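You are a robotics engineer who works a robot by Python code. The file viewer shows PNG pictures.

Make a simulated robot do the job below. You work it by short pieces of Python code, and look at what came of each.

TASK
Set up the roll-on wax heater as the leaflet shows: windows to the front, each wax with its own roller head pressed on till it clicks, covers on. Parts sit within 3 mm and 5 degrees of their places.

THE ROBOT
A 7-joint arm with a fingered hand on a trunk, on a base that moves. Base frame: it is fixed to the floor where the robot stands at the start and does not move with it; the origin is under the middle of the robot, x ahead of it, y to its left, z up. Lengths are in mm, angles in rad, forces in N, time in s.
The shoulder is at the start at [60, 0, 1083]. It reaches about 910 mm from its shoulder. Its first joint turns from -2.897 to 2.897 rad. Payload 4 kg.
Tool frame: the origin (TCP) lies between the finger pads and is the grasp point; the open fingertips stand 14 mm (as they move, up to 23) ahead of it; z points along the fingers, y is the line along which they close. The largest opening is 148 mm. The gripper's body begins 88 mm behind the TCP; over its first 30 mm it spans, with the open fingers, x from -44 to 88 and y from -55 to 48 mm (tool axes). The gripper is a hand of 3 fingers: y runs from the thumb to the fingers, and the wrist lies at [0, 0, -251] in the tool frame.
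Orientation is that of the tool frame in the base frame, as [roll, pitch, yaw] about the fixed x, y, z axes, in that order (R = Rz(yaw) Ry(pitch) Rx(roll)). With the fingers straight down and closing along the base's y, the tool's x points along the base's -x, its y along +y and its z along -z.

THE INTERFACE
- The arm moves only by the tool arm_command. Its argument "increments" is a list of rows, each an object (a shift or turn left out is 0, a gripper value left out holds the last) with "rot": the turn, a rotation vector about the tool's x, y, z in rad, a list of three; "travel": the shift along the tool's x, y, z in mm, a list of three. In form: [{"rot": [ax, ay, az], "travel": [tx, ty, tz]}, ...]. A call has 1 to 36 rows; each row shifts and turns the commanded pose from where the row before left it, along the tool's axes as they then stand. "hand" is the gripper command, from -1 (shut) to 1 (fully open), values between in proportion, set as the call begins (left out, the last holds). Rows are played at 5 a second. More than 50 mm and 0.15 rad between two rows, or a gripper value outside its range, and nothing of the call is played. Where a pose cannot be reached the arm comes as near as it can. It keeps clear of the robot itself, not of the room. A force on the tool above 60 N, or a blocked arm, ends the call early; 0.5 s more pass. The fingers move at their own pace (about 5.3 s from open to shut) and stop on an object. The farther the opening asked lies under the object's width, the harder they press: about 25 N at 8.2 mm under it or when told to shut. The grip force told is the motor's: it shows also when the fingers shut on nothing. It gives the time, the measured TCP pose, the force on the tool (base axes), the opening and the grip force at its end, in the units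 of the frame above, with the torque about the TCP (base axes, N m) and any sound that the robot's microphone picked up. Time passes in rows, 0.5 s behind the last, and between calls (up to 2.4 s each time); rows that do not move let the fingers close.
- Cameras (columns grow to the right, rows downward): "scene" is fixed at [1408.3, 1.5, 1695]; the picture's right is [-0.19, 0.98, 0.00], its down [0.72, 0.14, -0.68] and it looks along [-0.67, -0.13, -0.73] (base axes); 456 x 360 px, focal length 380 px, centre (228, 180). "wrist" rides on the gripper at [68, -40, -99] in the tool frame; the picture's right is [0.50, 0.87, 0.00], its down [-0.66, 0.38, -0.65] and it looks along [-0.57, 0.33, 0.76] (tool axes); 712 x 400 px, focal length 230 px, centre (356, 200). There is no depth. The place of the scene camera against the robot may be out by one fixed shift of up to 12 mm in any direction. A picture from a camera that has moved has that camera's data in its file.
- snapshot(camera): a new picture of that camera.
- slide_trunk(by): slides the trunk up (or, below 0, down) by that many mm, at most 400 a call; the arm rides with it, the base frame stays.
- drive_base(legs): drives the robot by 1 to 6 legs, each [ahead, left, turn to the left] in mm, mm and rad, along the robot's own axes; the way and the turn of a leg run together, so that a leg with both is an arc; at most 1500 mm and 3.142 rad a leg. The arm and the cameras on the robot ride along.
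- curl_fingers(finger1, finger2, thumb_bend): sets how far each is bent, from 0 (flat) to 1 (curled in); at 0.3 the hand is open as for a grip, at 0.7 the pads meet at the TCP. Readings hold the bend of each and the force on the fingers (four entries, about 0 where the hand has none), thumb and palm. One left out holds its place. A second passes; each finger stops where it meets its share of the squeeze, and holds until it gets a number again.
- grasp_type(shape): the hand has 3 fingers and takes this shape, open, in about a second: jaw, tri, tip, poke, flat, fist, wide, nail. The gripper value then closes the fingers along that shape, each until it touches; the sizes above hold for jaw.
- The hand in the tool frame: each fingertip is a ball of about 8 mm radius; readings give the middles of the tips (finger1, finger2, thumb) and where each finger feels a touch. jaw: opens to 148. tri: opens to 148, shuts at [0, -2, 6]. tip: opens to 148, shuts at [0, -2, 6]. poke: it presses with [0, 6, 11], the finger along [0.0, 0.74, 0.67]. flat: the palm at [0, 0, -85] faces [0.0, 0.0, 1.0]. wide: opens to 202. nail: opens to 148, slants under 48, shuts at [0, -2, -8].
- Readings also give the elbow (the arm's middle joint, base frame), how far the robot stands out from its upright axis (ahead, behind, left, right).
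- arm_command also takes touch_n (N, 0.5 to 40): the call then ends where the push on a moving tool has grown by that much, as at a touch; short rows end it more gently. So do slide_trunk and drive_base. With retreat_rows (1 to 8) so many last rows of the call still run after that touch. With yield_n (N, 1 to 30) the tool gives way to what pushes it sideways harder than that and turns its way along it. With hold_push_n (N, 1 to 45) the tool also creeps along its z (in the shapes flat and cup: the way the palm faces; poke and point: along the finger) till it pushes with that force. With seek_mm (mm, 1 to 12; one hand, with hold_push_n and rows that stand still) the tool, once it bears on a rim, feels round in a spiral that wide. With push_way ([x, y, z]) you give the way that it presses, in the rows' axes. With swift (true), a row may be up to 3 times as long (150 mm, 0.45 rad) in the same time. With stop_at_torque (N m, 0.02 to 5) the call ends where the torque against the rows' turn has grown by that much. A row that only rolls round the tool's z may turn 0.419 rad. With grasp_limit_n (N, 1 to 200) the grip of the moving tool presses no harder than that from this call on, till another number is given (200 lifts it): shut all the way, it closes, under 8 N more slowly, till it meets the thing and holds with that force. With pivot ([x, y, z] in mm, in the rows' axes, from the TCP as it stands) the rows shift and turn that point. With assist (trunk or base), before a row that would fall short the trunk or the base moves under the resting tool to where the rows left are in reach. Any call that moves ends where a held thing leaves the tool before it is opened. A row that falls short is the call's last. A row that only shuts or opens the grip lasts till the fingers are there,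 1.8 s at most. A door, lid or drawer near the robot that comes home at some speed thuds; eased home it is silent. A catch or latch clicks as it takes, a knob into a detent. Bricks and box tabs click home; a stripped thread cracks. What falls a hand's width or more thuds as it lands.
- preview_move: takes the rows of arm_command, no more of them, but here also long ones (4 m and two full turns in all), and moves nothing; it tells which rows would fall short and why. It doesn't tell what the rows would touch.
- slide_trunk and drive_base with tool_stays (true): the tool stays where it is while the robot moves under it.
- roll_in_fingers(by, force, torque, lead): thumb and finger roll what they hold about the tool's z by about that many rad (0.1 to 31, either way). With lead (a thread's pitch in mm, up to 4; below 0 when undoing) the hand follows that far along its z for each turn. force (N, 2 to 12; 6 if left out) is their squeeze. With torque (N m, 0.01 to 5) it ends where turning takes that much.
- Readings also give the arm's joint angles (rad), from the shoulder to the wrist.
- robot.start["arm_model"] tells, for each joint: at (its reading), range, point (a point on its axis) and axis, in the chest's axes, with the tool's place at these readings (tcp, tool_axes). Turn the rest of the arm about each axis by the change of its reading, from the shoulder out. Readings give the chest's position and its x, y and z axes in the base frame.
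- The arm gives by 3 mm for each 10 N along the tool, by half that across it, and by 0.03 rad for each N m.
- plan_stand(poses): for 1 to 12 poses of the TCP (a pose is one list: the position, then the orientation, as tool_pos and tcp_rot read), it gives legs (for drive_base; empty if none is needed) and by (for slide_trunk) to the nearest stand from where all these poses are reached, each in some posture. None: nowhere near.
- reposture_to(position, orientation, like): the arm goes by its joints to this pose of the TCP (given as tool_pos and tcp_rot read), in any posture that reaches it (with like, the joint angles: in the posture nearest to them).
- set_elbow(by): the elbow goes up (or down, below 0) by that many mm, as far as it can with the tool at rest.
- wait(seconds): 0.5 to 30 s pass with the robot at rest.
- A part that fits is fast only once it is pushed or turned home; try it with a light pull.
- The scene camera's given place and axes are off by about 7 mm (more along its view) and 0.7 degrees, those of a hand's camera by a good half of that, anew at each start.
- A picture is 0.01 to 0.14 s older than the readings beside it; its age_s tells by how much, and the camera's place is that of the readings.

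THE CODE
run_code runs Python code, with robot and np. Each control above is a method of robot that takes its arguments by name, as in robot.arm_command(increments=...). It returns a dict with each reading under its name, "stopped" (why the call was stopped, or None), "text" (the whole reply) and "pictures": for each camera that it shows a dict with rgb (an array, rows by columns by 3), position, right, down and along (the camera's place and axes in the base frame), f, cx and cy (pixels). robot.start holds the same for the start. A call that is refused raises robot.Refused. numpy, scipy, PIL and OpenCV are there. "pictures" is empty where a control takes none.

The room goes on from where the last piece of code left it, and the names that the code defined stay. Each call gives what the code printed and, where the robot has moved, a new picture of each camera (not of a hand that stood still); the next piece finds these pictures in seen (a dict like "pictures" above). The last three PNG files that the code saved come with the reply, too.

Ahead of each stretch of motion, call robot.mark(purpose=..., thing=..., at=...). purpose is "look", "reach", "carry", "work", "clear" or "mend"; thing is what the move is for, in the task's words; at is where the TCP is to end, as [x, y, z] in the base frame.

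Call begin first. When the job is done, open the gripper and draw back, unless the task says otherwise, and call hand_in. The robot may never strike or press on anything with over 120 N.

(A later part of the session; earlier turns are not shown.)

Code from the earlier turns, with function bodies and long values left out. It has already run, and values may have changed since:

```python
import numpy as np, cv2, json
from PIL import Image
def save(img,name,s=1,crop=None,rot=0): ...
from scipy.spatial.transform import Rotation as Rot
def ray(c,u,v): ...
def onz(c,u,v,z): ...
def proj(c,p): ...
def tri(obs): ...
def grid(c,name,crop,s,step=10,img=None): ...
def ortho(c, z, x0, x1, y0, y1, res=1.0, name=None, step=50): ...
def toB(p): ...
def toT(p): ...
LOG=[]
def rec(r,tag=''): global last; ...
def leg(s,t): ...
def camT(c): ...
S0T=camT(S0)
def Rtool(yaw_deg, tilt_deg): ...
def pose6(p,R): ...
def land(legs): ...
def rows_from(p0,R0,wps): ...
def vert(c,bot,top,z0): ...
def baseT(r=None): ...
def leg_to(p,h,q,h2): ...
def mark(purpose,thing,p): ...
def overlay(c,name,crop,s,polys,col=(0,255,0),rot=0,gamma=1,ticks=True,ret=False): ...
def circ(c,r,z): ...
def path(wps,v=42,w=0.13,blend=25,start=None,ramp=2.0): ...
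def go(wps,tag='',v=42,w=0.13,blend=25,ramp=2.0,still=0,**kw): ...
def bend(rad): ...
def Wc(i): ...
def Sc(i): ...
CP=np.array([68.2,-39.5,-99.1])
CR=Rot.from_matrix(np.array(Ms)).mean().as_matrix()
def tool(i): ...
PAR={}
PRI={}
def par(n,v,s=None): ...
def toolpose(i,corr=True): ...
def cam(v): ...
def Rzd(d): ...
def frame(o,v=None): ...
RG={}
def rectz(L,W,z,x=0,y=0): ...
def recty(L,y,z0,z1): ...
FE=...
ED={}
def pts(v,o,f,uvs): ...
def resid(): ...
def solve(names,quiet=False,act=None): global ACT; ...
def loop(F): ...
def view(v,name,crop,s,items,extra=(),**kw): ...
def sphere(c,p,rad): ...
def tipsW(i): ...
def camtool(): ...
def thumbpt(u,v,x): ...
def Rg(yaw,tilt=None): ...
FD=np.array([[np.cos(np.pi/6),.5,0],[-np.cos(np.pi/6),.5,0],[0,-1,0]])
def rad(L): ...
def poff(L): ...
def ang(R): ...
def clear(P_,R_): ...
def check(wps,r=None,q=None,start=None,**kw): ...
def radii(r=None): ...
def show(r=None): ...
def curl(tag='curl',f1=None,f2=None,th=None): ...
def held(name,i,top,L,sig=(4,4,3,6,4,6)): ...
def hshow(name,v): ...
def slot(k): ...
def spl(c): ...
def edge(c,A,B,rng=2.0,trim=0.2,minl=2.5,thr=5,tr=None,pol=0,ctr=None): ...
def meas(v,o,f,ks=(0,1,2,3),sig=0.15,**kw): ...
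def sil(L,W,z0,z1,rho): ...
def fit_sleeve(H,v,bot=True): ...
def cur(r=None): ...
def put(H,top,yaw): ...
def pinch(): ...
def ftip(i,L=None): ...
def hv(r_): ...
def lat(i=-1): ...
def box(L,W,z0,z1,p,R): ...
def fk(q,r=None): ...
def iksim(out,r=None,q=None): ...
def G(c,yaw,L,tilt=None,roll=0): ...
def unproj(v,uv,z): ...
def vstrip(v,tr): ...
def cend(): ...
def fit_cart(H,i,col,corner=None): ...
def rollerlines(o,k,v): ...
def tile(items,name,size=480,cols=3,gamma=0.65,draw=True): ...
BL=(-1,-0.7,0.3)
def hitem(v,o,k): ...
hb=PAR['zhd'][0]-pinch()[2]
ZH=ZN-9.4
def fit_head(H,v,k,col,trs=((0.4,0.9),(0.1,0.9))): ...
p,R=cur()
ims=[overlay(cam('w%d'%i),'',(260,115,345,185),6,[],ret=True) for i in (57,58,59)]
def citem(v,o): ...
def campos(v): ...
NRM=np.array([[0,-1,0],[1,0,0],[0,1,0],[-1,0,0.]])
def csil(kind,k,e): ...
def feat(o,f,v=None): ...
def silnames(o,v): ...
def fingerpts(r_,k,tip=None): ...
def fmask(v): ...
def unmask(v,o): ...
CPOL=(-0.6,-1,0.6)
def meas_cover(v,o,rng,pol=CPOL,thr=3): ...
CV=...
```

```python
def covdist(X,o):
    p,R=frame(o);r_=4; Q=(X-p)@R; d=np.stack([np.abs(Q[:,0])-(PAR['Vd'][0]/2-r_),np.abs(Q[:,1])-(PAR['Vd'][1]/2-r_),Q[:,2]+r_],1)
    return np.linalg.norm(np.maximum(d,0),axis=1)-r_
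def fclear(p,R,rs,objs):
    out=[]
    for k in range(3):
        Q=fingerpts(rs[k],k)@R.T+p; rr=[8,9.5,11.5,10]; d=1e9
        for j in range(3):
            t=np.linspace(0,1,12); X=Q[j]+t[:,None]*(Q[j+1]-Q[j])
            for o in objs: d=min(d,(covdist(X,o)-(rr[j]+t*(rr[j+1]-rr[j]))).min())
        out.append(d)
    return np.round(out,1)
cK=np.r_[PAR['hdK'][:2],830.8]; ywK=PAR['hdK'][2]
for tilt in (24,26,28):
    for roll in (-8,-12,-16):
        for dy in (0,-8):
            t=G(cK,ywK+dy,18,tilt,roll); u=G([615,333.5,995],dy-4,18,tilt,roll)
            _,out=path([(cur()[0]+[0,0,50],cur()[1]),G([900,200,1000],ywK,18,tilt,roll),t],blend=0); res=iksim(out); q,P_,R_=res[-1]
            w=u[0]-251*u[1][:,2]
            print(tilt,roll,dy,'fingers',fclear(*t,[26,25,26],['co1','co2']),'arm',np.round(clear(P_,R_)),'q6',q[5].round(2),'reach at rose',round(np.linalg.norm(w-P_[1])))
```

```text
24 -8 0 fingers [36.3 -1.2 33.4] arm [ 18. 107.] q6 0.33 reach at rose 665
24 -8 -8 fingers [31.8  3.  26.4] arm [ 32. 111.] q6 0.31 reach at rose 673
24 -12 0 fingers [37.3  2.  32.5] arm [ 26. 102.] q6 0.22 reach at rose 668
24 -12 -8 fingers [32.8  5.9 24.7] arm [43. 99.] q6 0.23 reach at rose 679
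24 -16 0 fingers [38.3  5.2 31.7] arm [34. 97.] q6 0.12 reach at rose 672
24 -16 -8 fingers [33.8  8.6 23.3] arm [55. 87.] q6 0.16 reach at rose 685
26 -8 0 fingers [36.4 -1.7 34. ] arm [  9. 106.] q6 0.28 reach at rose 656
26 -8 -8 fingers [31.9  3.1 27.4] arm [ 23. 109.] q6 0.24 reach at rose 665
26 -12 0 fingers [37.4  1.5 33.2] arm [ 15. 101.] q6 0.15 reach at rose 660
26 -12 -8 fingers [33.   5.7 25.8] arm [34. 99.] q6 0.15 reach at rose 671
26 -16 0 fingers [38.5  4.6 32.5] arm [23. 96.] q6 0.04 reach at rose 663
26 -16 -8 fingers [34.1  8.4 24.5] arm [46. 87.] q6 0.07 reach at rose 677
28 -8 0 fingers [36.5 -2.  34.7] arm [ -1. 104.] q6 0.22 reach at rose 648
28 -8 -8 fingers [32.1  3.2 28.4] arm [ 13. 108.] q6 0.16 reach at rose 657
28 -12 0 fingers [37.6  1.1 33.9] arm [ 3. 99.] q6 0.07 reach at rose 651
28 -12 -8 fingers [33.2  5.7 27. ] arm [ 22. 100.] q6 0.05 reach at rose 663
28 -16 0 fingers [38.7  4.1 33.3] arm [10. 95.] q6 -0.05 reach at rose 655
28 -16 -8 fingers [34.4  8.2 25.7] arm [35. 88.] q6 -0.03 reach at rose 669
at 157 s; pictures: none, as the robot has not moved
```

```python
for tilt,roll,dy in [(27,-6,-10),(28,-6,-10),(28,-4,-12),(28,0,-14),(29,-4,-12),(29,-6,-12),(29,-3,-14),(30,-4,-14)]:
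    t=G(cK,ywK+dy,18,tilt,roll); u=G([614,330.5,992],dy-4,18,tilt,roll)
    _,out=path([(cur()[0]+[0,0,40],cur()[1]),G([880,260,1000],ywK+dy,18,tilt,roll),G(cK+[0,25,90],ywK+dy,18,tilt,roll),t],blend=0); res=iksim(out); q,P_,R_=res[-1]
    w=u[0]-251*u[1][:,2]
    print(tilt,roll,dy,'fingers',fclear(*t,[26,23.5,26],['co1','co2']),'arm',np.round(clear(P_,R_)),'elbow',P_[3].round(),'wrist',P_[5].round(),'q',q,'reach at rose',round(np.linalg.norm(w-P_[1])))
bl=[circ((955,-73),60,1098),circ((955,-73),68,1050),circ((955,-73),65,1115)]
ims=[overlay(cam('w4'),'',(330,200,470,340),4,bl,ret=True),overlay(cam('s0'),'',(20,100,120,200),5.6,bl,ret=True),overlay(cam('w3'),'',(40,170,180,310),4,bl,ret=True)]
Image.fromarray(np.concatenate(ims,1)).save('a.png')
overlay(cam('w0'),'b.png',(0,290,160,400),5,bl)
```

```text
27 -6 -10 fingers [30.3  3.8 26.7] arm [ 16. 112.] elbow [ 776. -127. 1307.] wrist [ 899.   49. 1063.] q [ 0.3   0.98 -0.2   1.58  1.11  0.23 -0.3 ] reach at rose 657
28 -6 -10 fingers [30.4  3.9 27.1] arm [ 11. 111.] elbow [ 786. -132. 1310.] wrist [ 899.   45. 1061.] q [ 0.34  0.97 -0.14  1.6   1.14  0.19 -0.37] reach at rose 653
28 -4 -12 fingers [28.7  4.4 26. ] arm [ 10. 115.] elbow [ 784. -131. 1308.] wrist [ 903.   45. 1061.] q [ 0.33  0.98 -0.17  1.59  1.16  0.22 -0.34] reach at rose 652
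28 0 -14 fingers [25.9  4.4 25.9] arm [  3. 121.] elbow [ 784. -129. 1305.] wrist [ 915.   44. 1062.] q [ 0.33  0.99 -0.21  1.57  1.22  0.31 -0.33] reach at rose 647
29 -4 -12 fingers [28.8  4.7 26.4] arm [  5. 114.] elbow [ 795. -136. 1310.] wrist [ 903.   41. 1059.] q [ 0.38  0.97 -0.1   1.6   1.2   0.18 -0.41] reach at rose 648
29 -6 -12 fingers [29.4  5.5 25.5] arm [  9. 111.] elbow [ 795. -137. 1312.] wrist [ 895.   42. 1059.] q [ 0.38  0.96 -0.07  1.61  1.14  0.12 -0.38] reach at rose 651
29 -3 -14 fingers [27.4  5.7 24.9] arm [  6. 116.] elbow [ 792. -135. 1310.] wrist [ 903.   42. 1060.] q [ 0.37  0.97 -0.12  1.6   1.21  0.19 -0.37] reach at rose 648
30 -4 -14 fingers [27.7  6.4 24.7] arm [  2. 113.] elbow [ 806. -142. 1312.] wrist [ 898.   38. 1057.] q [ 0.43  0.96 -0.02  1.62  1.21  0.1  -0.44] reach at rose 647
at 157 s; pictures: a.png, b.png
```

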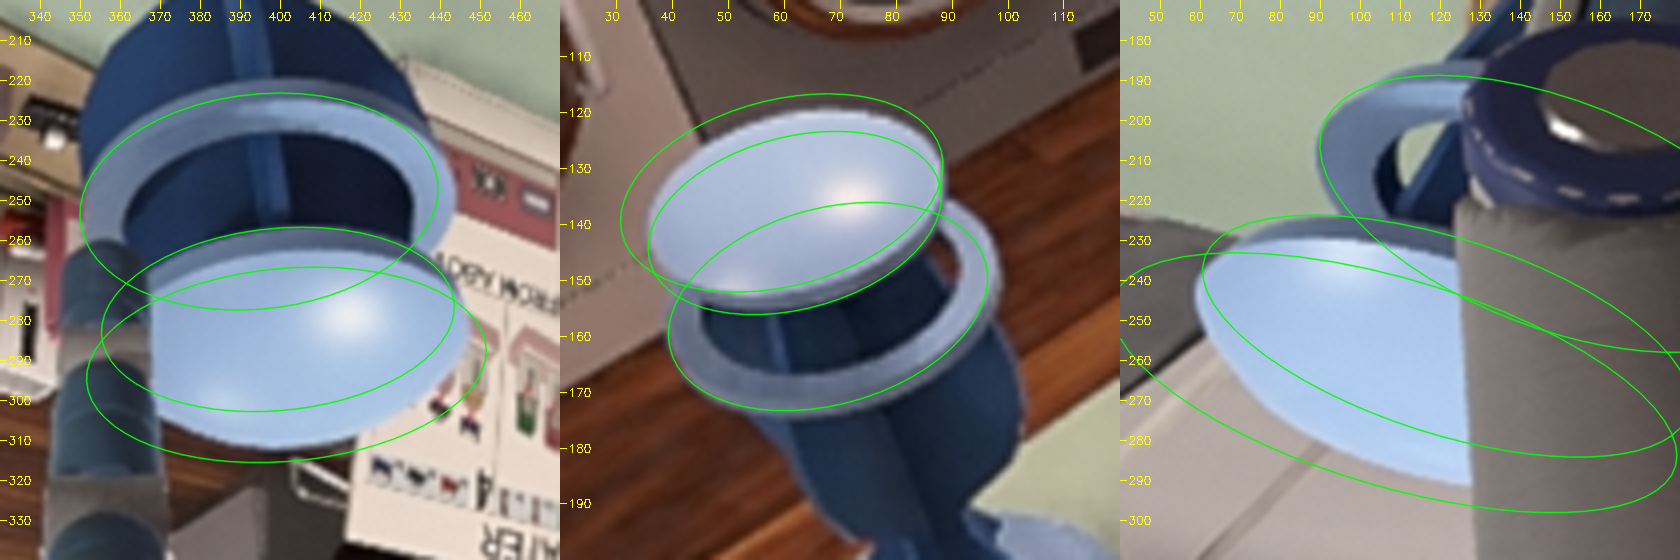

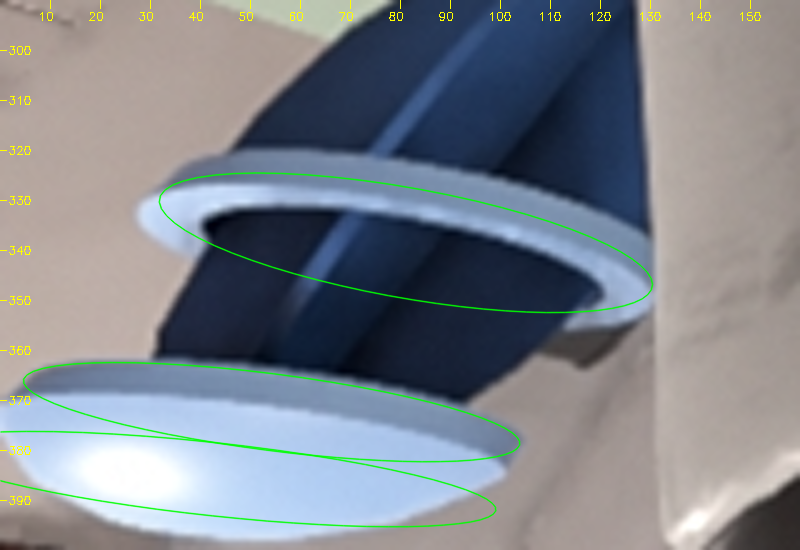

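```python
def clear(P_,R_):
    caps=[(P_[1],P_[3],55),(P_[3],P_[4],45),(P_[4],P_[5],39),(P_[5],P_[6],39),(P_[6],P_[7]-R_[:,2]*110,48),(P_[6],P_[7]+R_@CP,22)]+[(P_[7]+R_@(d*66+[0,0,-50]),P_[7]+R_@(d*50+[0,0,6]),10) for d in FD]
    db=dl=1e9
    for A,B,rr in caps:
        X=A+np.linspace(0,1,25)[:,None]*(B-A); rho=np.hypot(X[:,0]-955,X[:,1]+73)
        for r_,zt in ((73,1053),(62,1109),(45,1118),(22,1125)): db=min(db,(np.hypot(np.maximum(rho-r_,0),np.maximum(X[:,2]-zt,0))-rr).min())
        dd=np.maximum(np.abs(X[:,0]-535.5)-210,0); t=np.clip(((X[:,1]-136)*-150+(X[:,2]-1069)*-260)/(150**2+260**2),0,1)
        dl=min(dl,(np.sqrt(dd**2+(X[:,1]-136+150*t)**2+(X[:,2]-1069+260*t)**2)-rr).min())
    return db,dl
cB=np.r_[PAR['hdB'][:2],827]; ywB=PAR['hdB'][2]
p,R=cur(); up=[(p+[0,-5,40],R),G([700,290,1030],ywB,48,28)]; q1=iksim(path(up)[1])[-1][0]
for a0 in (850,900,950,1000,1050,1100):
    fake=dict(last); fake['chest position']=list(toB([a0,-470,1149])); P_,R_=fk(q1,fake); st=(P_[-1],Rot.from_matrix(R_).as_matrix())
    res=iksim(path([G(cB+[0,0,100],ywB,48,28),G(cB,ywB,48,28)],start=st)[1],fake,q1); q,P_,R_=res[-1]
    print(a0,np.round(clear(P_,R_)),P_[3].round(),P_[5].round(),round(np.linalg.norm(P_[5]-P_[1])),q)
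print(fclear(*G(cB,ywB,48,28),[46,46,46],['co2','co3']))
fake['chest position']=list(toB([1000,-470,1149])); print(clear(*fk(q1,fake)))
```

```text
850 [ 37. 237.] [ 920.  -88. 1228.] [1062.  153. 1062.] 608 [ 0.17  1.24 -0.39  1.05  1.    0.61 -0.03]
900 [ 47. 247.] [ 941.  -88. 1244.] [1062.  153. 1062.] 593 [ 0.08  1.19 -0.37  1.16  1.01  0.54 -0.01]
950 [ 53. 255.] [ 961.  -89. 1255.] [1062.  153. 1062.] 581 [-0.01  1.15 -0.36  1.23  1.01  0.47  0.04]
1000 [ 57. 261.] [ 981.  -91. 1261.] [1062.  153. 1062.] 573 [-0.11  1.13 -0.36  1.28  1.    0.43  0.11]
1050 [ 59. 266.] [1000.  -95. 1263.] [1062.  153. 1062.] 570 [-0.21  1.13 -0.38  1.3   0.98  0.4   0.22]
1100 [ 59. 267.] [1017. -101. 1260.] [1062.  153. 1062.] 571 [-0.31  1.14 -0.41  1.29  0.95  0.39  0.34]
[102.2  37.1  16.7]
(np.float64(121.54859913702245), np.float64(238.05091315999587))
at 157 s; pictures: none, as the robot has not moved
```

```python
p,R=cur()
mark('clear','red roller head',p+[0,-5,40])
curl('open',f2=33,th=33); iHr=len(LOG)-1
TILT=28; PL=48; RG0=Rg(0).T
mark('reach','blue roller head',G(cB,ywB,PL)[0])
wp=[(p+[0,-5,42],R),G([872,258,1000],ywB,PL)]
check(wp,blend=14)
r=go(wp,'up',blend=14,v=36,ramp=2.5,hand=hv(46))
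p,hh=baseT(); r=robot.drive_base(legs=[leg_to(p,hh,[860,-470],hh)]); rec(r,'drive5'); show(); print(baseT())
wp=[G(cB+[0,-1,25],ywB,PL)]
check(wp+[G(cB,ywB,PL)])
r=go(wp,'preB',v=34,ramp=3); lat()
i=len(LOG)-1;v='w%d'%i
PAR['Rl'][1:]=[11.7,41.5]
tile([hitem(v,'hdB',2)],'a.png',size=700,cols=1)
```

```text
#60 stop: None pinch [697.5  330.98 976.02] ang [-4.13 29.29  0.07] F [-0.38 -0.55  0.1 ] M [-0.03  0.03 -0.02] elbow [ 623.  -97. 1262.] chest z 1149.2 clear [244.  90.]
   r,z [[35.9, 6.4], [32.9, 6.1], [34.0, 6.2]] ff [0.0, 0.0, 0.1, 0.1, 0.1, 0.1] grip 0.1 q [-0.257, 1.145, -0.695, 0.859, 0.784, 0.812, 0.777]
    {'mean force': [0.04, -0.15, -0.3]}
rows 8 clear blue/leaf [168.  83.] max reach 631 end elbow [ 723. -118. 1315.] q [ 0.08  0.97 -0.54  1.06  0.86  0.87  0.17]
#61 stop: None pinch [ 870.71  255.97 1000.25] ang [ 5.02 28.02  0.2 ] F [ 0.72 -0.06  0.1 ] M [0.01 0.02 0.01] elbow [ 720. -117. 1317.] chest z 1149.1 clear [168.  97.]
   r,z [[45.9, 6.5], [46.1, 6.3], [45.8, 6.7]] ff [0.1, 0.0, 0.1, 0.0, 0.0, 0.0] grip 0.1 q [0.068, 0.96, -0.548, 1.079, 0.871, 0.866, 0.168]
#62 stop: None pinch [1052.98  257.45 1000.7 ] ang [ 4.91 28.04  0.17] F [-0.53 -0.06  0.3 ] M [-0.01 -0.   -0.01] elbow [ 901. -117. 1317.] chest z 1149.7 clear [125. 249.]
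   r,z [[45.9, 6.5], [46.1, 6.3], [45.8, 6.7]] ff [0.0, 0.0, 0.0, 0.0, 0.0, 0.0] grip 0.1 q [0.068, 0.962, -0.55, 1.075, 0.871, 0.866, 0.169]
(array([ 860.03, -470.48]), np.float64(1.5636598739634682))
rows 7 clear blue/leaf [ 39. 238.] max reach 605 end elbow [ 923.  -88. 1231.] q [ 0.14  1.23 -0.39  1.07  1.01  0.6  -0.03]
#63 stop: None pinch [1052.27  256.42  851.26] ang [ 5.39 27.89  0.15] F [-0.25  0.89  0.2 ] M [ 0.02  0.01 -0.04] elbow [ 923.  -92. 1249.] chest z 1149.7 clear [ 54. 246.]
   r,z [[45.9, 6.5], [46.1, 6.3], [45.8, 6.7]] ff [0.0, 0.1, 0.0, 0.0, 0.0, 0.1] grip 0.0 q [0.141, 1.173, -0.386, 1.1, 0.969, 0.62, -0.003]
   lateral [ 0.2  0.3 -0.7] f2 [39.8  -4.14 -2.54] th [-39.31  -4.11  -2.98]
at 164 s; pictures: scene, wrist, a.png
```

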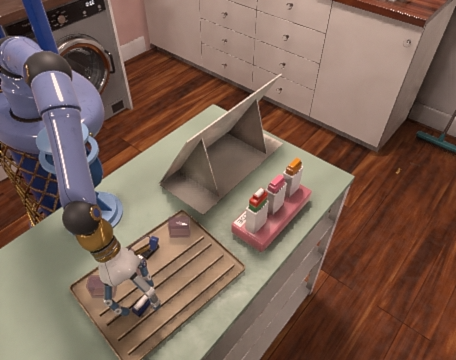

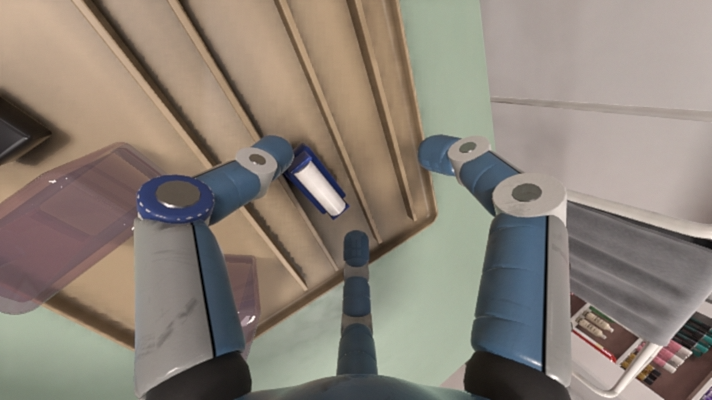

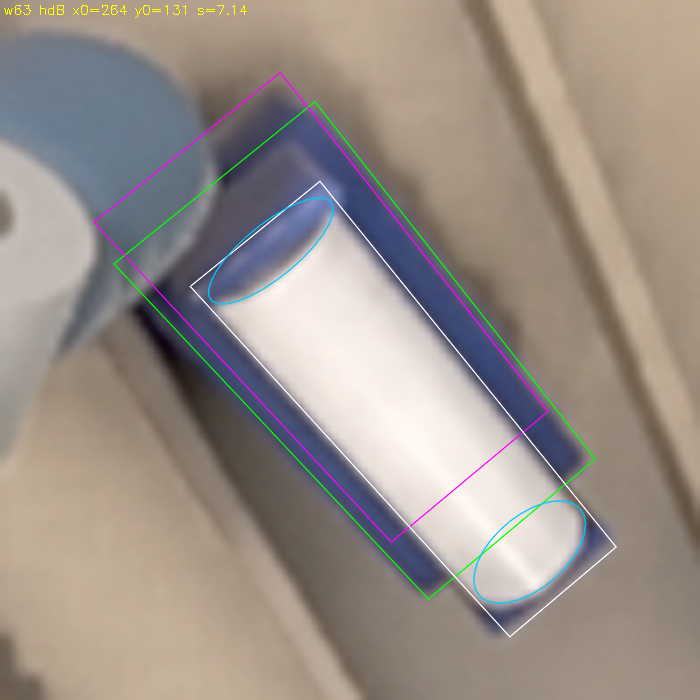

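```python
for rg in (3,1.5):
    for vv in (v,'w48','w47','w16'):
        meas(vv,'hdB','rs2',(0,2) if vv==v else (0,),rng=rg,tr=(0.3,0.8),sig=0.3); meas(vv,'hdB','re2',(1,3),rng=rg,trim=0.05,minl=1)
    ED.pop(('w16','hdB','rs2',0),None)
    meas(v,'hdB','btop',(0,2),rng=rg,pol=BL,tr=(0.25,0.9))
    PRI['Rl'][0][:]=PAR['Rl']; solve(['hdB','Rl','v%d'%i],act=['hdB','hdR'],quiet=rg>2)
cB=np.r_[PAR['hdB'][:2],827]; ywB=PAR['hdB'][2]
r=go([G(cB,ywB,PL)],'down',v=10)
curl('grip',f2=26,th=31); lat(); iG=len(LOG)-1; hb=PAR['zhd'][0]-pinch()[2]
tile([hitem('w%d'%(iG-1),'hdB',2),hitem('w%d'%iG,'hdB',2)],'a.png',size=600,cols=2)
```

```text
rms 0.5
  hdB [1051.94  257.2     5.56] +- [0.08 0.07 0.31]
  Rl [25.65 11.7  41.86] +- [0.09 4.   0.15]
  v63 [-0.45  0.39  0.02  0.07  0.02 -0.02] +- [0.19 0.11 0.33 0.7  0.7  0.7 ]
#64 stop: None pinch [1053.24  256.6   827.14] ang [ 5.36 28.23 -0.19] F [ 0.29 -0.53  0.1 ] M [-0.01 -0.03  0.  ] elbow [ 927.  -91. 1235.] chest z 1149.7 clear [ 41. 241.]
   r,z [[45.9, 6.5], [46.1, 6.3], [45.8, 6.7]] ff [0.0, 0.1, 0.0, 0.0, 0.0, 0.1] grip 0.0 q [0.154, 1.213, -0.36, 1.089, 0.983, 0.578, -0.033]
#65 stop: None pinch [1053.18  256.9   826.92] ang [ 5.36 28.24 -0.2 ] F [0.49 1.4  0.5 ] M [-0.01  0.02 -0.02] elbow [ 927.  -91. 1235.] chest z 1149.7 clear [ 41. 240.]
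   r,z [[45.9, 6.5], [32.5, 6.6], [31.4, 5.6]] ff [0.0, 9.5, 0.0, 0.1, 9.6, 0.0] grip 9.9 q [0.154, 1.213, -0.358, 1.087, 0.983, 0.578, -0.033]
    {'mean force': [-0.05, 0.08, 0.09], 'touch': [None, [-22.7, 17.0, 7.3], [-2.8, -26.2, 5.7]]}
   lateral [ 0.2 -6.7  0.3] f2 [31.45  7.34  3.22] th [-27.34   2.49   1.78]
at 166 s; pictures: scene, wrist, a.png
```

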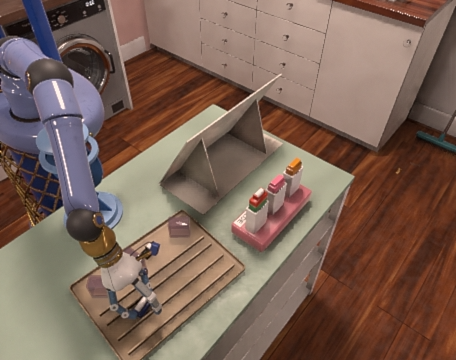

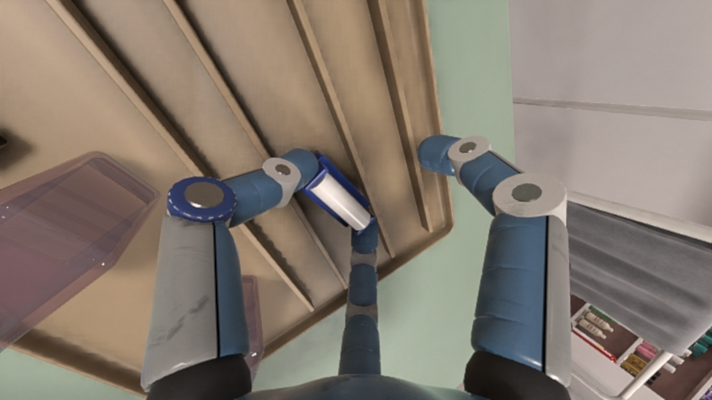

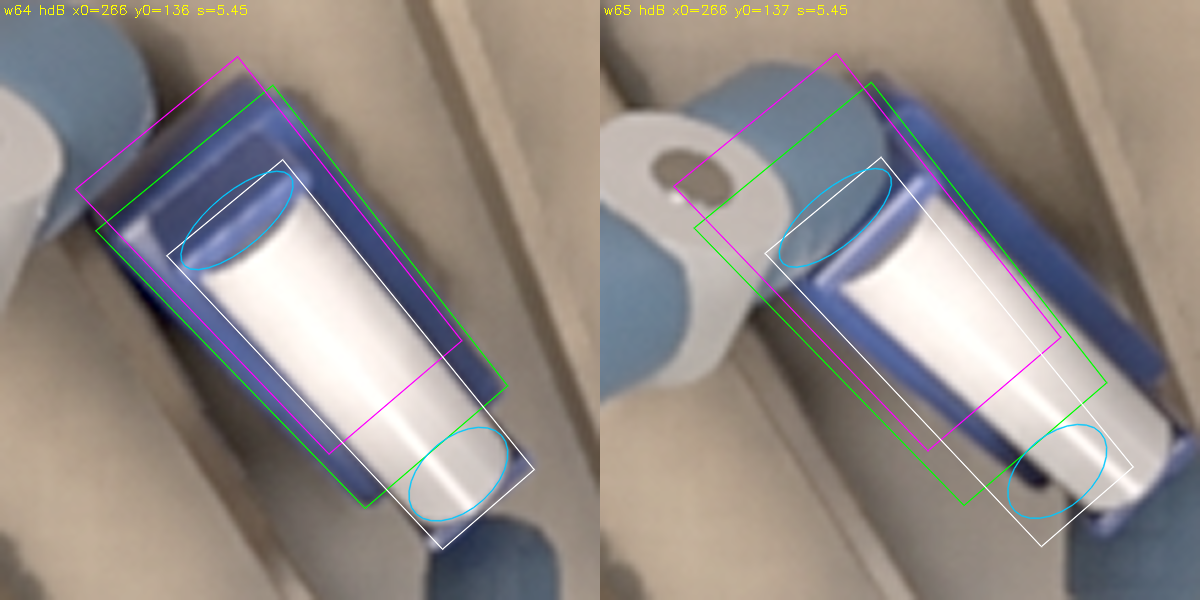

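```python
def held_head(H,i,hb,T0=np.zeros(3)):
    held(H,i,hb,PL,sig=(4,4,1.0,10,1.5,8)); T=ftip(i); m=(T[1]+T[2])/2; d=T[1]-T[2]
    PAR[H][:3]+=m-[0,0,0.5]; PAR[H][5]=np.degrees(np.arctan2(d[1],d[0])); PAR[H][4]=-np.degrees(np.arctan2(d[2],d[0])); PRI[H][0][:]=PAR[H]
def contacts(H,i):
    q=PAR[H]; Rh=RG[H]@cv2.Rodrigues(np.radians(q[3:]))[0]; print('   tips in part frame',((np.array(LOG[i]['fingertips'][1:])-RG[H]@q[:3])@Rh).round(1).tolist())
i=iG;v='w%d'%i
held_head('Hb',i,hb); PAR['Hb'][3]=4; PAR['Hb'][1]+=1.5
fit_head('Hb',v,2,BL,trs=((0.3,0.9),(0.1,0.9))); contacts('Hb',i)
tile([hitem(v,'Hb',2),hitem('s%d'%i,'Hb',2)],'a.png',size=600,cols=2)
```

```text
rms 0.46
  Hb [  3.73  -7.91 -34.83   1.27  -2.41   6.42] +- [0.73 0.24 0.61 0.71 0.68 0.46]
Hb rel [ 1.68  0.67 -0.65  1.27 -1.    1.71] world top [1056.44  262.9   806.09] ypr [11.75  1.34 -2.7 ]
   tips in part frame [[28.8, -0.9, 22.9], [-30.2, 0.9, 24.0]]
at 166 s; pictures: a.png
```

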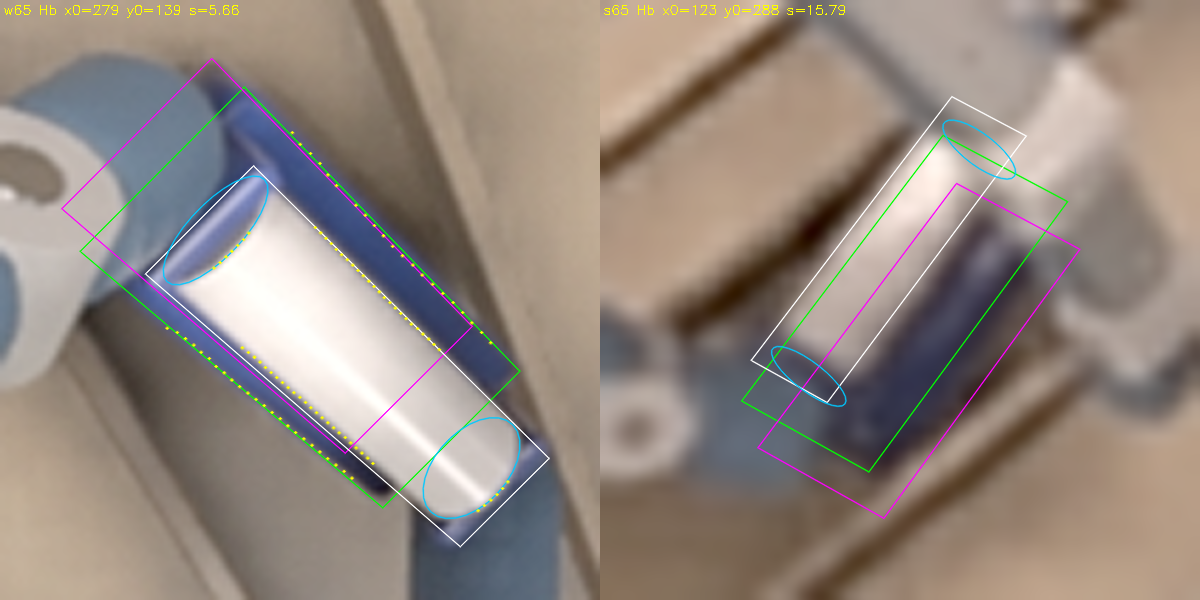

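```python
s=np.array([530.2,333.6,ZH])
mark('carry','blue roller head onto the honey cartridge',put('Hb',s,0)[0])
wp=[G(cB+[0,0,110],ywB,PL),put('Hb',[1030,295,1000],0)]
check(wp,blend=16)
r=go(wp,'lift',blend=16,v=36,ramp=2.5)
p,hh=baseT(); r=robot.drive_base(legs=[leg_to(p,hh,[602,-470],hh)]); rec(r,'drive6'); show(); print(baseT())
wp=[put('Hb',[533,330,998],0),put('Hb',s+[0,0,9.4+9],0)]
check(wp,blend=12)
r=go(wp,'hover',blend=12,v=34,ramp=3); lat()
i=len(LOG)-1;v='w%d'%i
meas(v,'heat','strip',(0,),rng=3,tr=(0.4,0.8));meas(v,'heat','strip',(3,),rng=3,tr=(0.1,0.7));meas(v,'SY','inn',(3,),rng=3);meas(v,'SY','end',(0,),rng=3,pol=1,tr=(0.05,0.6)); unmask(v,'heat'); unmask(v,'SY')
solve(['v%d'%i],act=['heat','SY'])
held_head('Hb2',i,hb); PAR['Hb2'][:2]+=[1.5,0.7]
fit_head('Hb2',v,2,BL,trs=((0.3,0.9),(0.1,0.9))); contacts('Hb2',i)
it=hitem(v,'Hb2',2); it2=hitem('s%d'%i,'Hb2',2); it2[2].append(loop(feat('CY','neck')))
tile([it,it2],'a.png',size=700,cols=2)
view(v,'b.png',(235,105,385,255),6,[('CY','neck sho'),('SY','out')])
```

```text
rows 7 clear blue/leaf [ 46. 243.] max reach 633 end elbow [ 890. -103. 1289.] q [ 0.02  1.06 -0.64  0.83  0.8   0.97  0.58]
#66 stop: None pinch [1025.33  289.72 1022.2 ] ang [-6.4  26.46  2.03] F [-0.76  1.18 -0.4 ] M [ 0.03  0.01 -0.03] elbow [ 890. -104. 1291.] chest z 1149.8 clear [107. 241.]
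   r,z [[45.9, 6.5], [34.3, 8.6], [29.7, 6.0]] ff [0.1, 9.6, 0.0, 0.0, 9.6, 0.0] grip 9.2 q [0.007, 1.054, -0.648, 0.841, 0.801, 0.972, 0.583]
    {'touch': [None, [-23.8, 18.0, 7.3], [-2.1, -25.5, 6.2]]}
#67 stop: None pinch [ 767.89  290.63 1021.26] ang [-6.37 26.5   2.16] F [-0.42 -0.91  0.4 ] M [ 0.02 -0.01  0.02] elbow [ 634. -101. 1291.] chest z 1148.9 clear [249.  89.]
   r,z [[45.9, 6.5], [34.3, 8.6], [29.7, 6.0]] ff [0.0, 9.6, 0.1, 0.0, 9.6, 0.0] grip 9.6 q [0.01, 1.056, -0.646, 0.84, 0.803, 0.972, 0.581]
    {'touch': [None, [-23.9, 17.5, 7.0], [-2.1, -24.3, 5.9]]}
(array([ 603.39, -468.95]), np.float64(1.5635239587974485))
rows 9 clear blue/leaf [256.  89.] max reach 648 end elbow [ 519.  -95. 1243.] q [-0.35  1.21 -0.74  0.66  0.72  0.97  1.07]
#68 stop: None pinch [528.62 328.97 988.24] ang [-6.45 26.61  2.32] F [ 0.54 -0.16 -0.9 ] M [ 0.03 -0.04 -0.01] elbow [ 522.  -95. 1246.] chest z 1149.0 clear [322. 107.]
   r,z [[45.9, 6.5], [34.3, 8.6], [29.7, 6.0]] ff [0.0, 9.6, 0.0, 0.0, 9.5, 0.0] grip 9.3 q [-0.335, 1.197, -0.696, 0.661, 0.675, 0.953, 1.079]
    {'touch': [None, [-23.2, 17.7, 7.2], [-1.8, -24.8, 6.0]]}
   lateral [ 0.2 -7.2  0.4] f2 [33.31  7.91  1.26] th [-25.92   3.51   1.86]
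rms 0.45
  v68 [ 0.15 -0.14 -0.13  0.17  0.25  0.25] +- [0.13 0.13 0.36 0.67 0.66 0.67]
rms 0.45
  Hb2 [  4.97  -7.19 -34.52   1.95  -0.77   5.12] +- [0.72 0.24 0.63 0.71 0.64 0.43]
Hb2 rel [ 1.28  0.6   0.61  1.95 -1.36  0.88] world top [533.52 334.13 967.22] ypr [-1.3   0.74  1.59]
   tips in part frame [[28.7, -0.2, 21.4], [-30.7, 0.7, 22.9]]
at 173 s; pictures: scene, wrist, a.png, b.png
```

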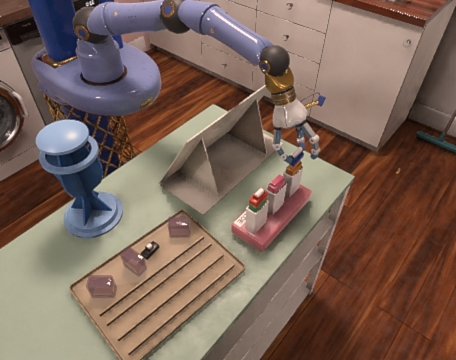

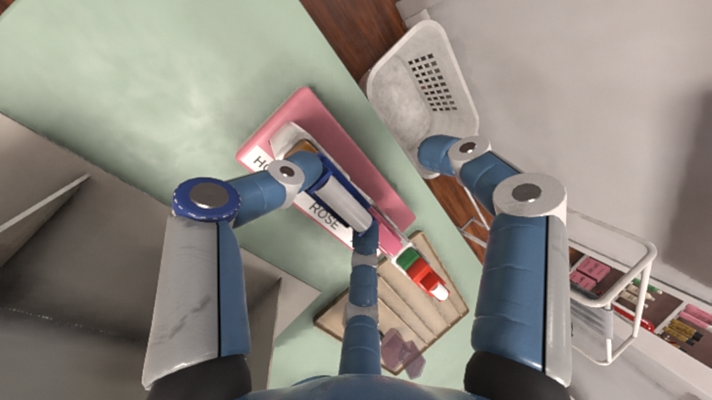

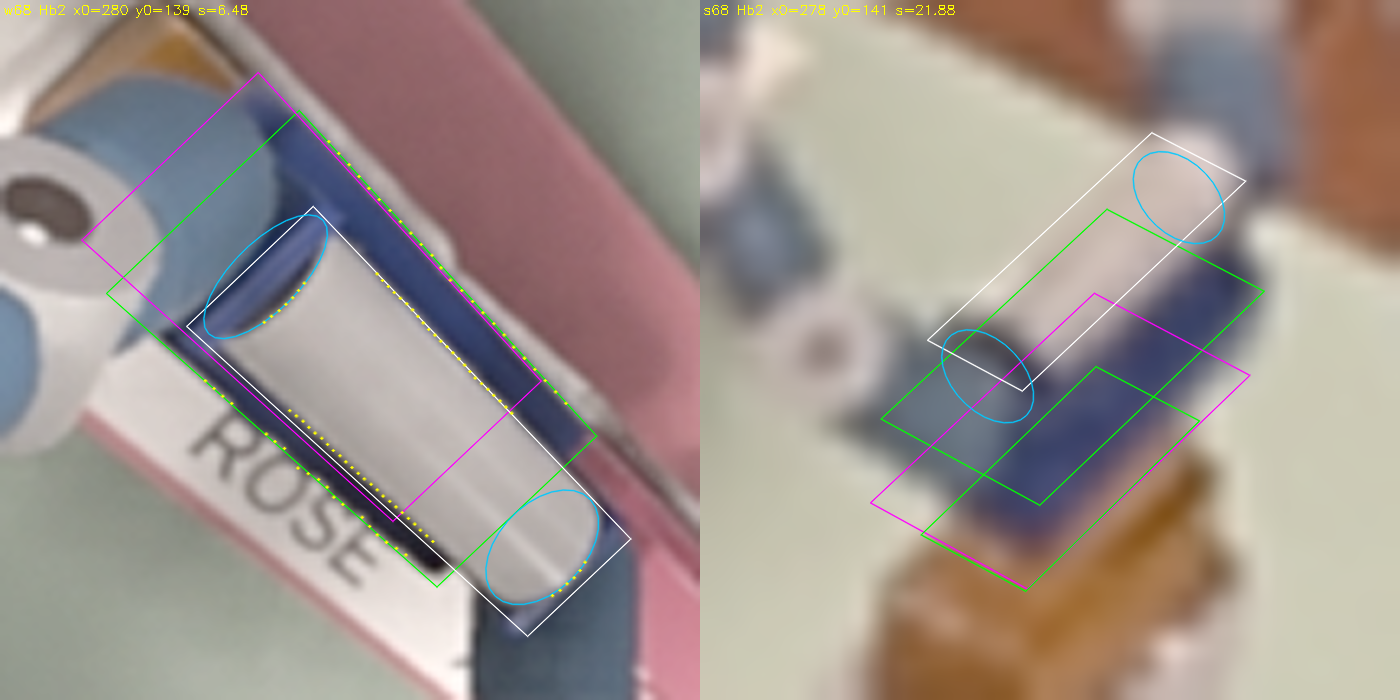

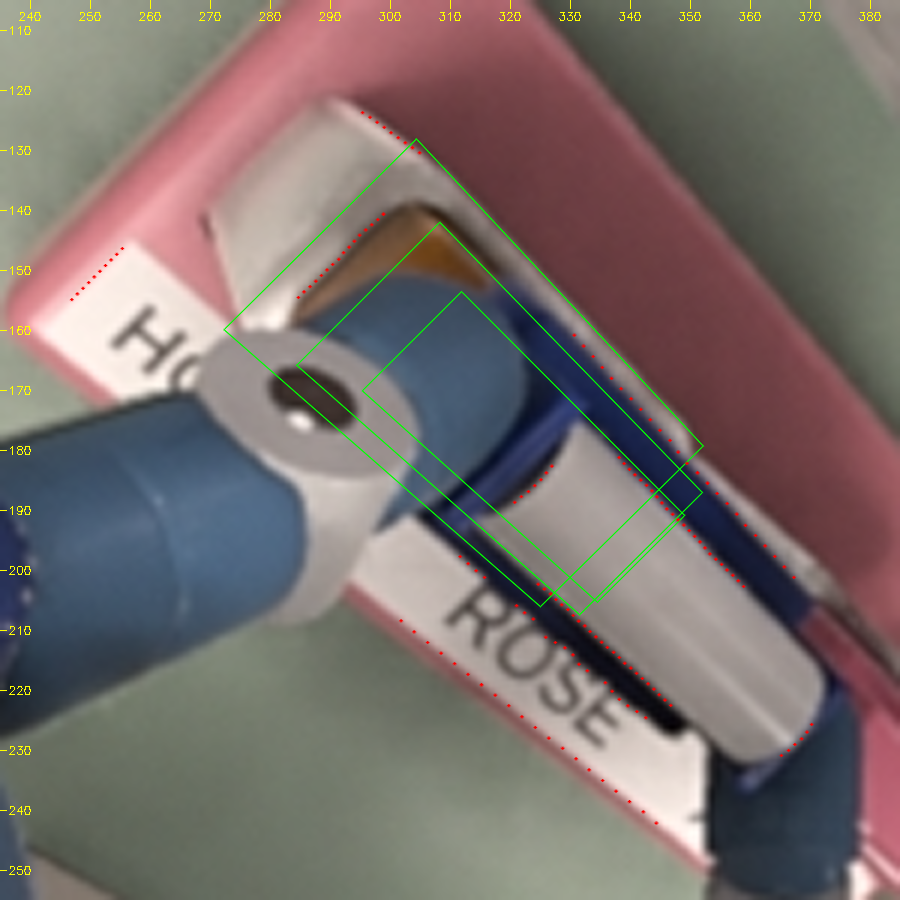

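```python
PAR['Hb2'][0]-=0.7
wp=[put('Hb2',s+[0,0,12],0),put('Hb2',s+[0,0,-3],0)]
check(wp)
r=go(wp,'seat',v=2.5,w=0.012,blend=0.7,touch_n=3); lat(); print('head bottom above shoulder',frame('Hb2','w%d'%(len(LOG)-1))[0]-s)
```

```text
rows 3 clear blue/leaf [321.  98.] max reach 650 end elbow [ 520.  -92. 1233.] q [-0.34  1.24 -0.7   0.64  0.67  0.94  1.07]
#69 stop: stopped in row 10: the force on the tool changed by as much as was asked; the commanded pose now lies on the row's line, as far along as the tool got pinch [523.88 328.66 975.2 ] ang [-5.18 25.74  0.62] F [ 0.99 -0.14 -0.1 ] M [0.   0.   0.02] elbow [ 521.  -91. 1232.] chest z 1149.0 clear [319. 103.]
   r,z [[45.9, 6.5], [34.2, 7.3], [28.7, 4.6]] ff [0.1, 9.5, 0.0, 0.0, 9.2, 0.0] grip 9.0 q [-0.332, 1.237, -0.698, 0.609, 0.656, 0.976, 1.084]
    {'touch': [None, [-23.4, 19.2, 7.0], [-1.7, -23.4, 6.4]], 'stopped in row 10': "the force on the tool changed by as much as was asked; the commanded pose now lies on the row's line, as far along as the tool got"}
   lateral [ 0.2 -7.8  0.1] f2 [33.55  7.82  2.69] th [-24.9    3.06   3.21]
head bottom above shoulder [-1.79  0.16  5.57]
at 175 s; pictures: scene, wrist
```

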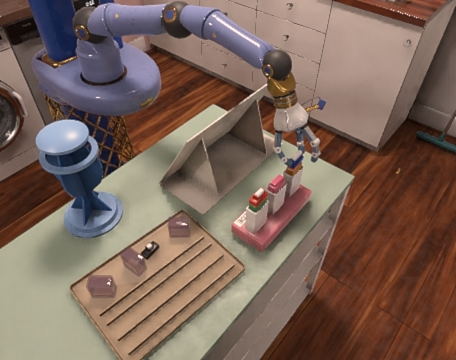

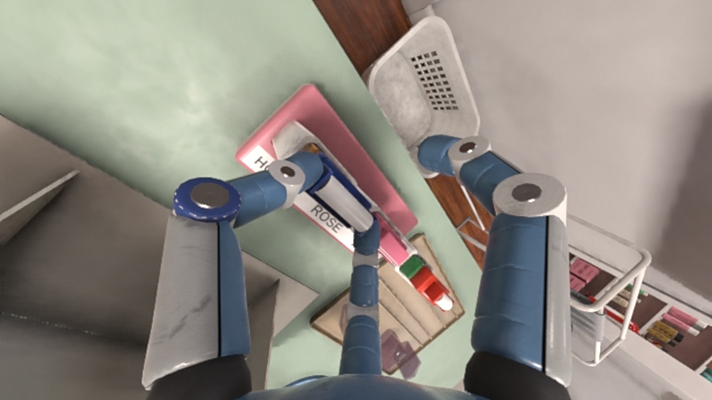

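```python
i=len(LOG)-1;v='w%d'%i
def vhoney(v):
    meas(v,'heat','strip',(0,),rng=3,tr=(0.4,0.8));meas(v,'heat','strip',(3,),rng=3,tr=(0.1,0.7));meas(v,'SY','inn',(3,),rng=3);meas(v,'SY','end',(0,),rng=3,pol=1,tr=(0.05,0.6)); unmask(v,'heat'); unmask(v,'SY')
    solve(['v'+v[1:]],act=['heat','SY'])
vhoney(v)
held_head('Hb3',i,hb); PAR['Hb3'][:2]+=[1.5,0.7]
fit_head('Hb3',v,2,BL,trs=((0.3,0.9),(0.1,0.9))); contacts('Hb3',i)
it=hitem(v,'Hb3',2); it2=hitem('s%d'%i,'Hb3',2); it2[2].append(loop(feat('CY','sho')))
tile([it,it2],'a.png',size=600,cols=2)
view(v,'b.png',(235,105,385,255),5,[('CY','sho'),('SY','out')])
```

```text
rms 0.45
  v69 [ 1.51 -0.12 -0.01  0.53  0.31  0.64] +- [0.14 0.12 0.36 0.68 0.66 0.67]
rms 0.45
  Hb3 [  4.81  -6.55 -33.87   2.62  -0.52   5.52] +- [0.72 0.24 0.62 0.7  0.63 0.44]
Hb3 rel [ 0.49  1.5  -0.13  2.62 -1.04  0.86] world top [530.51 334.28 954.98] ypr [0.38 0.43 0.21]
   tips in part frame [[28.9, -0.9, 22.3], [-29.7, 0.0, 23.5]]
at 175 s; pictures: a.png, b.png
```

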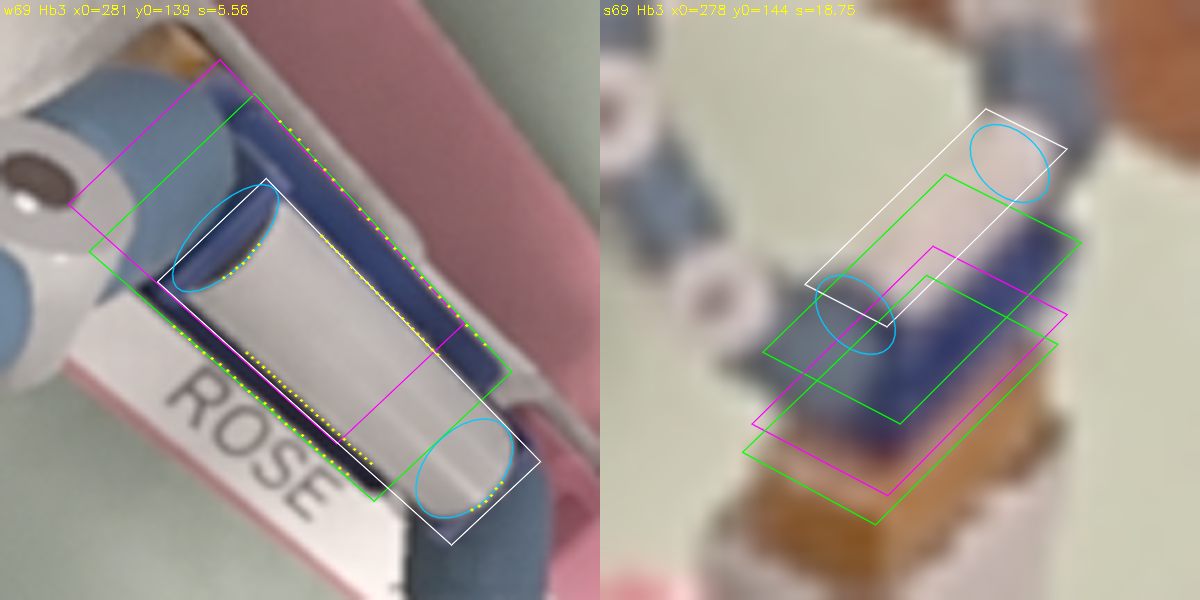

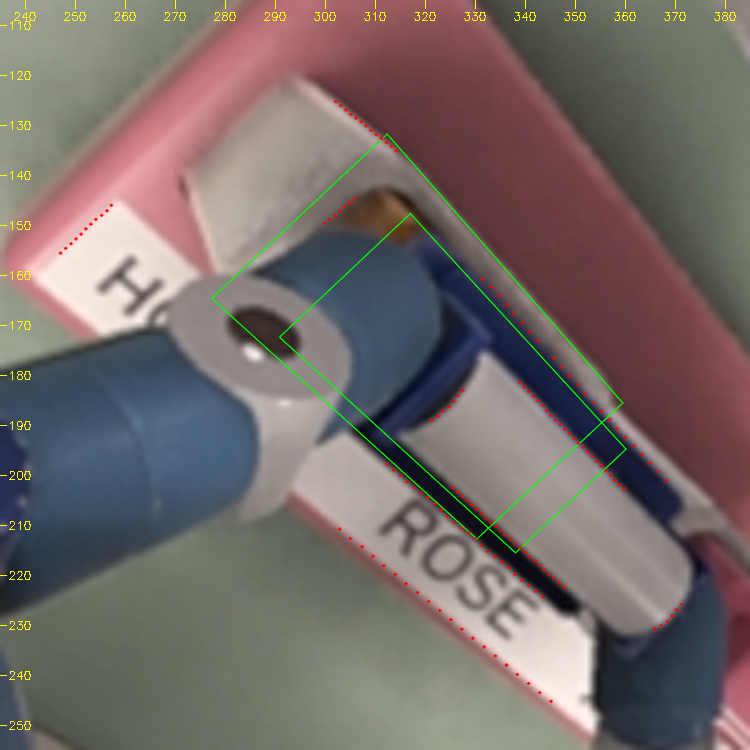

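```python
p,R=cur()
r=go([(p+[0.6,-0.3,-1],R),(p+[0.6,-0.3,-10],R)],'seat2',v=2,blend=0,ramp=1,touch_n=4); lat(); print('head bottom above shoulder',frame('Hb3','w%d'%(len(LOG)-1))[0]-s)
```

```text
#70 stop: stopped in row 7: the force on the tool changed by as much as was asked; the commanded pose now lies on the row's line, as far along as the tool got pinch [525.09 328.58 967.93] ang [-5.24 25.76  0.56] F [0.07 0.49 1.7 ] M [0.01 0.   0.  ] elbow [ 523.  -89. 1233.] chest z 1149.0 clear [320.  99.]
   r,z [[45.9, 6.5], [33.4, 7.2], [28.7, 4.6]] ff [0.0, 9.7, 0.0, 0.0, 9.6, 0.0] grip 9.5 q [-0.335, 1.241, -0.695, 0.627, 0.656, 0.956, 1.079]
    {'touch': [None, [-23.2, 18.8, 7.4], [-1.9, -23.3, 6.3]], 'heard': 'snap', 'stopped in row 7': "the force on the tool changed by as much as was asked; the commanded pose now lies on the row's line, as far along as the tool got"}
   lateral [ 0.2 -8.5  0.1] f2 [33.22  8.63  3.23] th [-24.9    3.06   3.21]
head bottom above shoulder [ 0.04  0.7  -1.08]
at 178 s; pictures: scene, wrist
```

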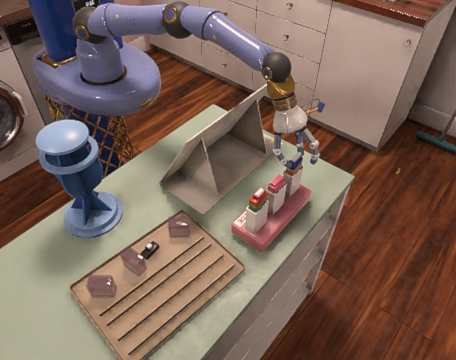

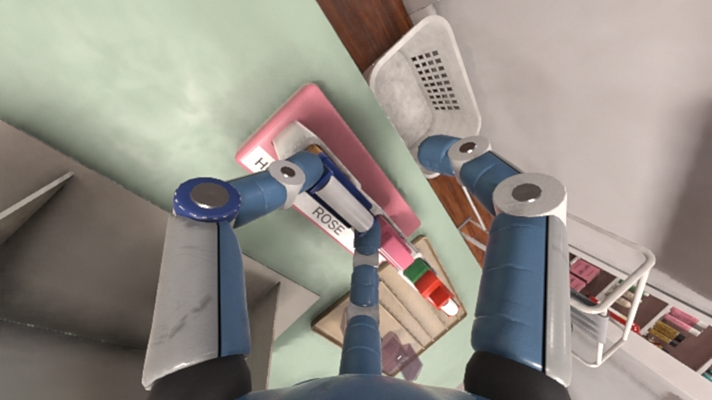

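```python
def zrows(dzs,tag,**kw):
    p,R=cur(); r=robot.arm_command(increments=[dict(travel=[float(x) for x in R.T@[0,0,d]]) for d in dzs],**kw); rec(r,tag); show(); lat(); return r
mark('work','press the blue roller head home, then a light pull',cur()[0]+[0,0,2])
r=zrows([-1.5,-1.5,0,3.5,3.5,0,0,0,0],'pull')
# plan the black head
for tilt,roll,dy in [(26,-6,-10),(27,-6,-10),(27,-4,-12),(27,-5,-11),(28,-5,-11)]:
    t=G(cK,ywK+dy,18,tilt,roll); u=G([614,330,992],dy-5,18,tilt,roll)
    _,out=path([(cur()[0]+[0,0,50],cur()[1]),G([880,260,1000],ywK+dy,18,tilt,roll),G(cK+[0,15,90],ywK+dy,18,tilt,roll),t],blend=0); res=iksim(out); q,P_,R_=res[-1]
    w=u[0]-251*u[1][:,2]
    print(tilt,roll,dy,'fingers',fclear(*t,[26,24,26],['co1','co2']),'arm',np.round(clear(P_,R_)),'elbow',P_[3].round(),'wrist',P_[5].round(),'q',q,'reach at rose',round(np.linalg.norm(w-P_[1])))
```

```text
#71 stop: None pinch [524.9  329.71 971.01] ang [-5.15 25.81  0.56] F [ 1.35 -0.18 -0.7 ] M [-0.01 -0.05 -0.03] elbow [ 520.  -90. 1232.] chest z 1149.0 clear [319. 101.]
   r,z [[45.9, 6.5], [34.9, 7.7], [28.7, 4.6]] ff [0.0, 9.6, 0.0, 0.0, 9.1, 0.0] grip 9.8 q [-0.332, 1.241, -0.695, 0.614, 0.653, 0.965, 1.084]
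    {'mean force': [0.29, 0.09, -1.51], 'touch': [None, [-23.4, 19.1, 6.7], [-1.9, -23.7, 6.0]]}
   lateral [ 0.2 -7.7  0.1] f2 [34.07  7.56  2.1 ] th [-24.9    3.06   3.21]
26 -6 -10 fingers [30.3  3.5 26.2] arm [ 26. 114.] elbow [ 734. -126. 1281.] wrist [ 899.   53. 1065.] q [ 0.39  1.07 -0.27  1.39  0.95  0.38 -0.2 ] reach at rose 651
27 -6 -10 fingers [30.3  3.6 26.7] arm [ 22. 113.] elbow [ 740. -129. 1284.] wrist [ 899.   49. 1063.] q [ 0.42  1.06 -0.23  1.4   0.98  0.35 -0.25] reach at rose 647
27 -4 -12 fingers [28.6  4.1 25.6] arm [ 21. 117.] elbow [ 740. -128. 1282.] wrist [ 903.   49. 1063.] q [ 0.41  1.06 -0.25  1.39  0.99  0.38 -0.21] reach at rose 646
27 -5 -11 fingers [29.5  3.8 26.1] arm [ 22. 115.] elbow [ 740. -129. 1283.] wrist [ 901.   49. 1063.] q [ 0.41  1.06 -0.24  1.4   0.98  0.37 -0.23] reach at rose 646
28 -5 -11 fingers [29.5  4.  26.5] arm [ 18. 114.] elbow [ 745. -133. 1285.] wrist [ 901.   45. 1061.] q [ 0.44  1.05 -0.2   1.41  1.01  0.34 -0.27] reach at rose 642
at 179 s; pictures: scene, wrist
```

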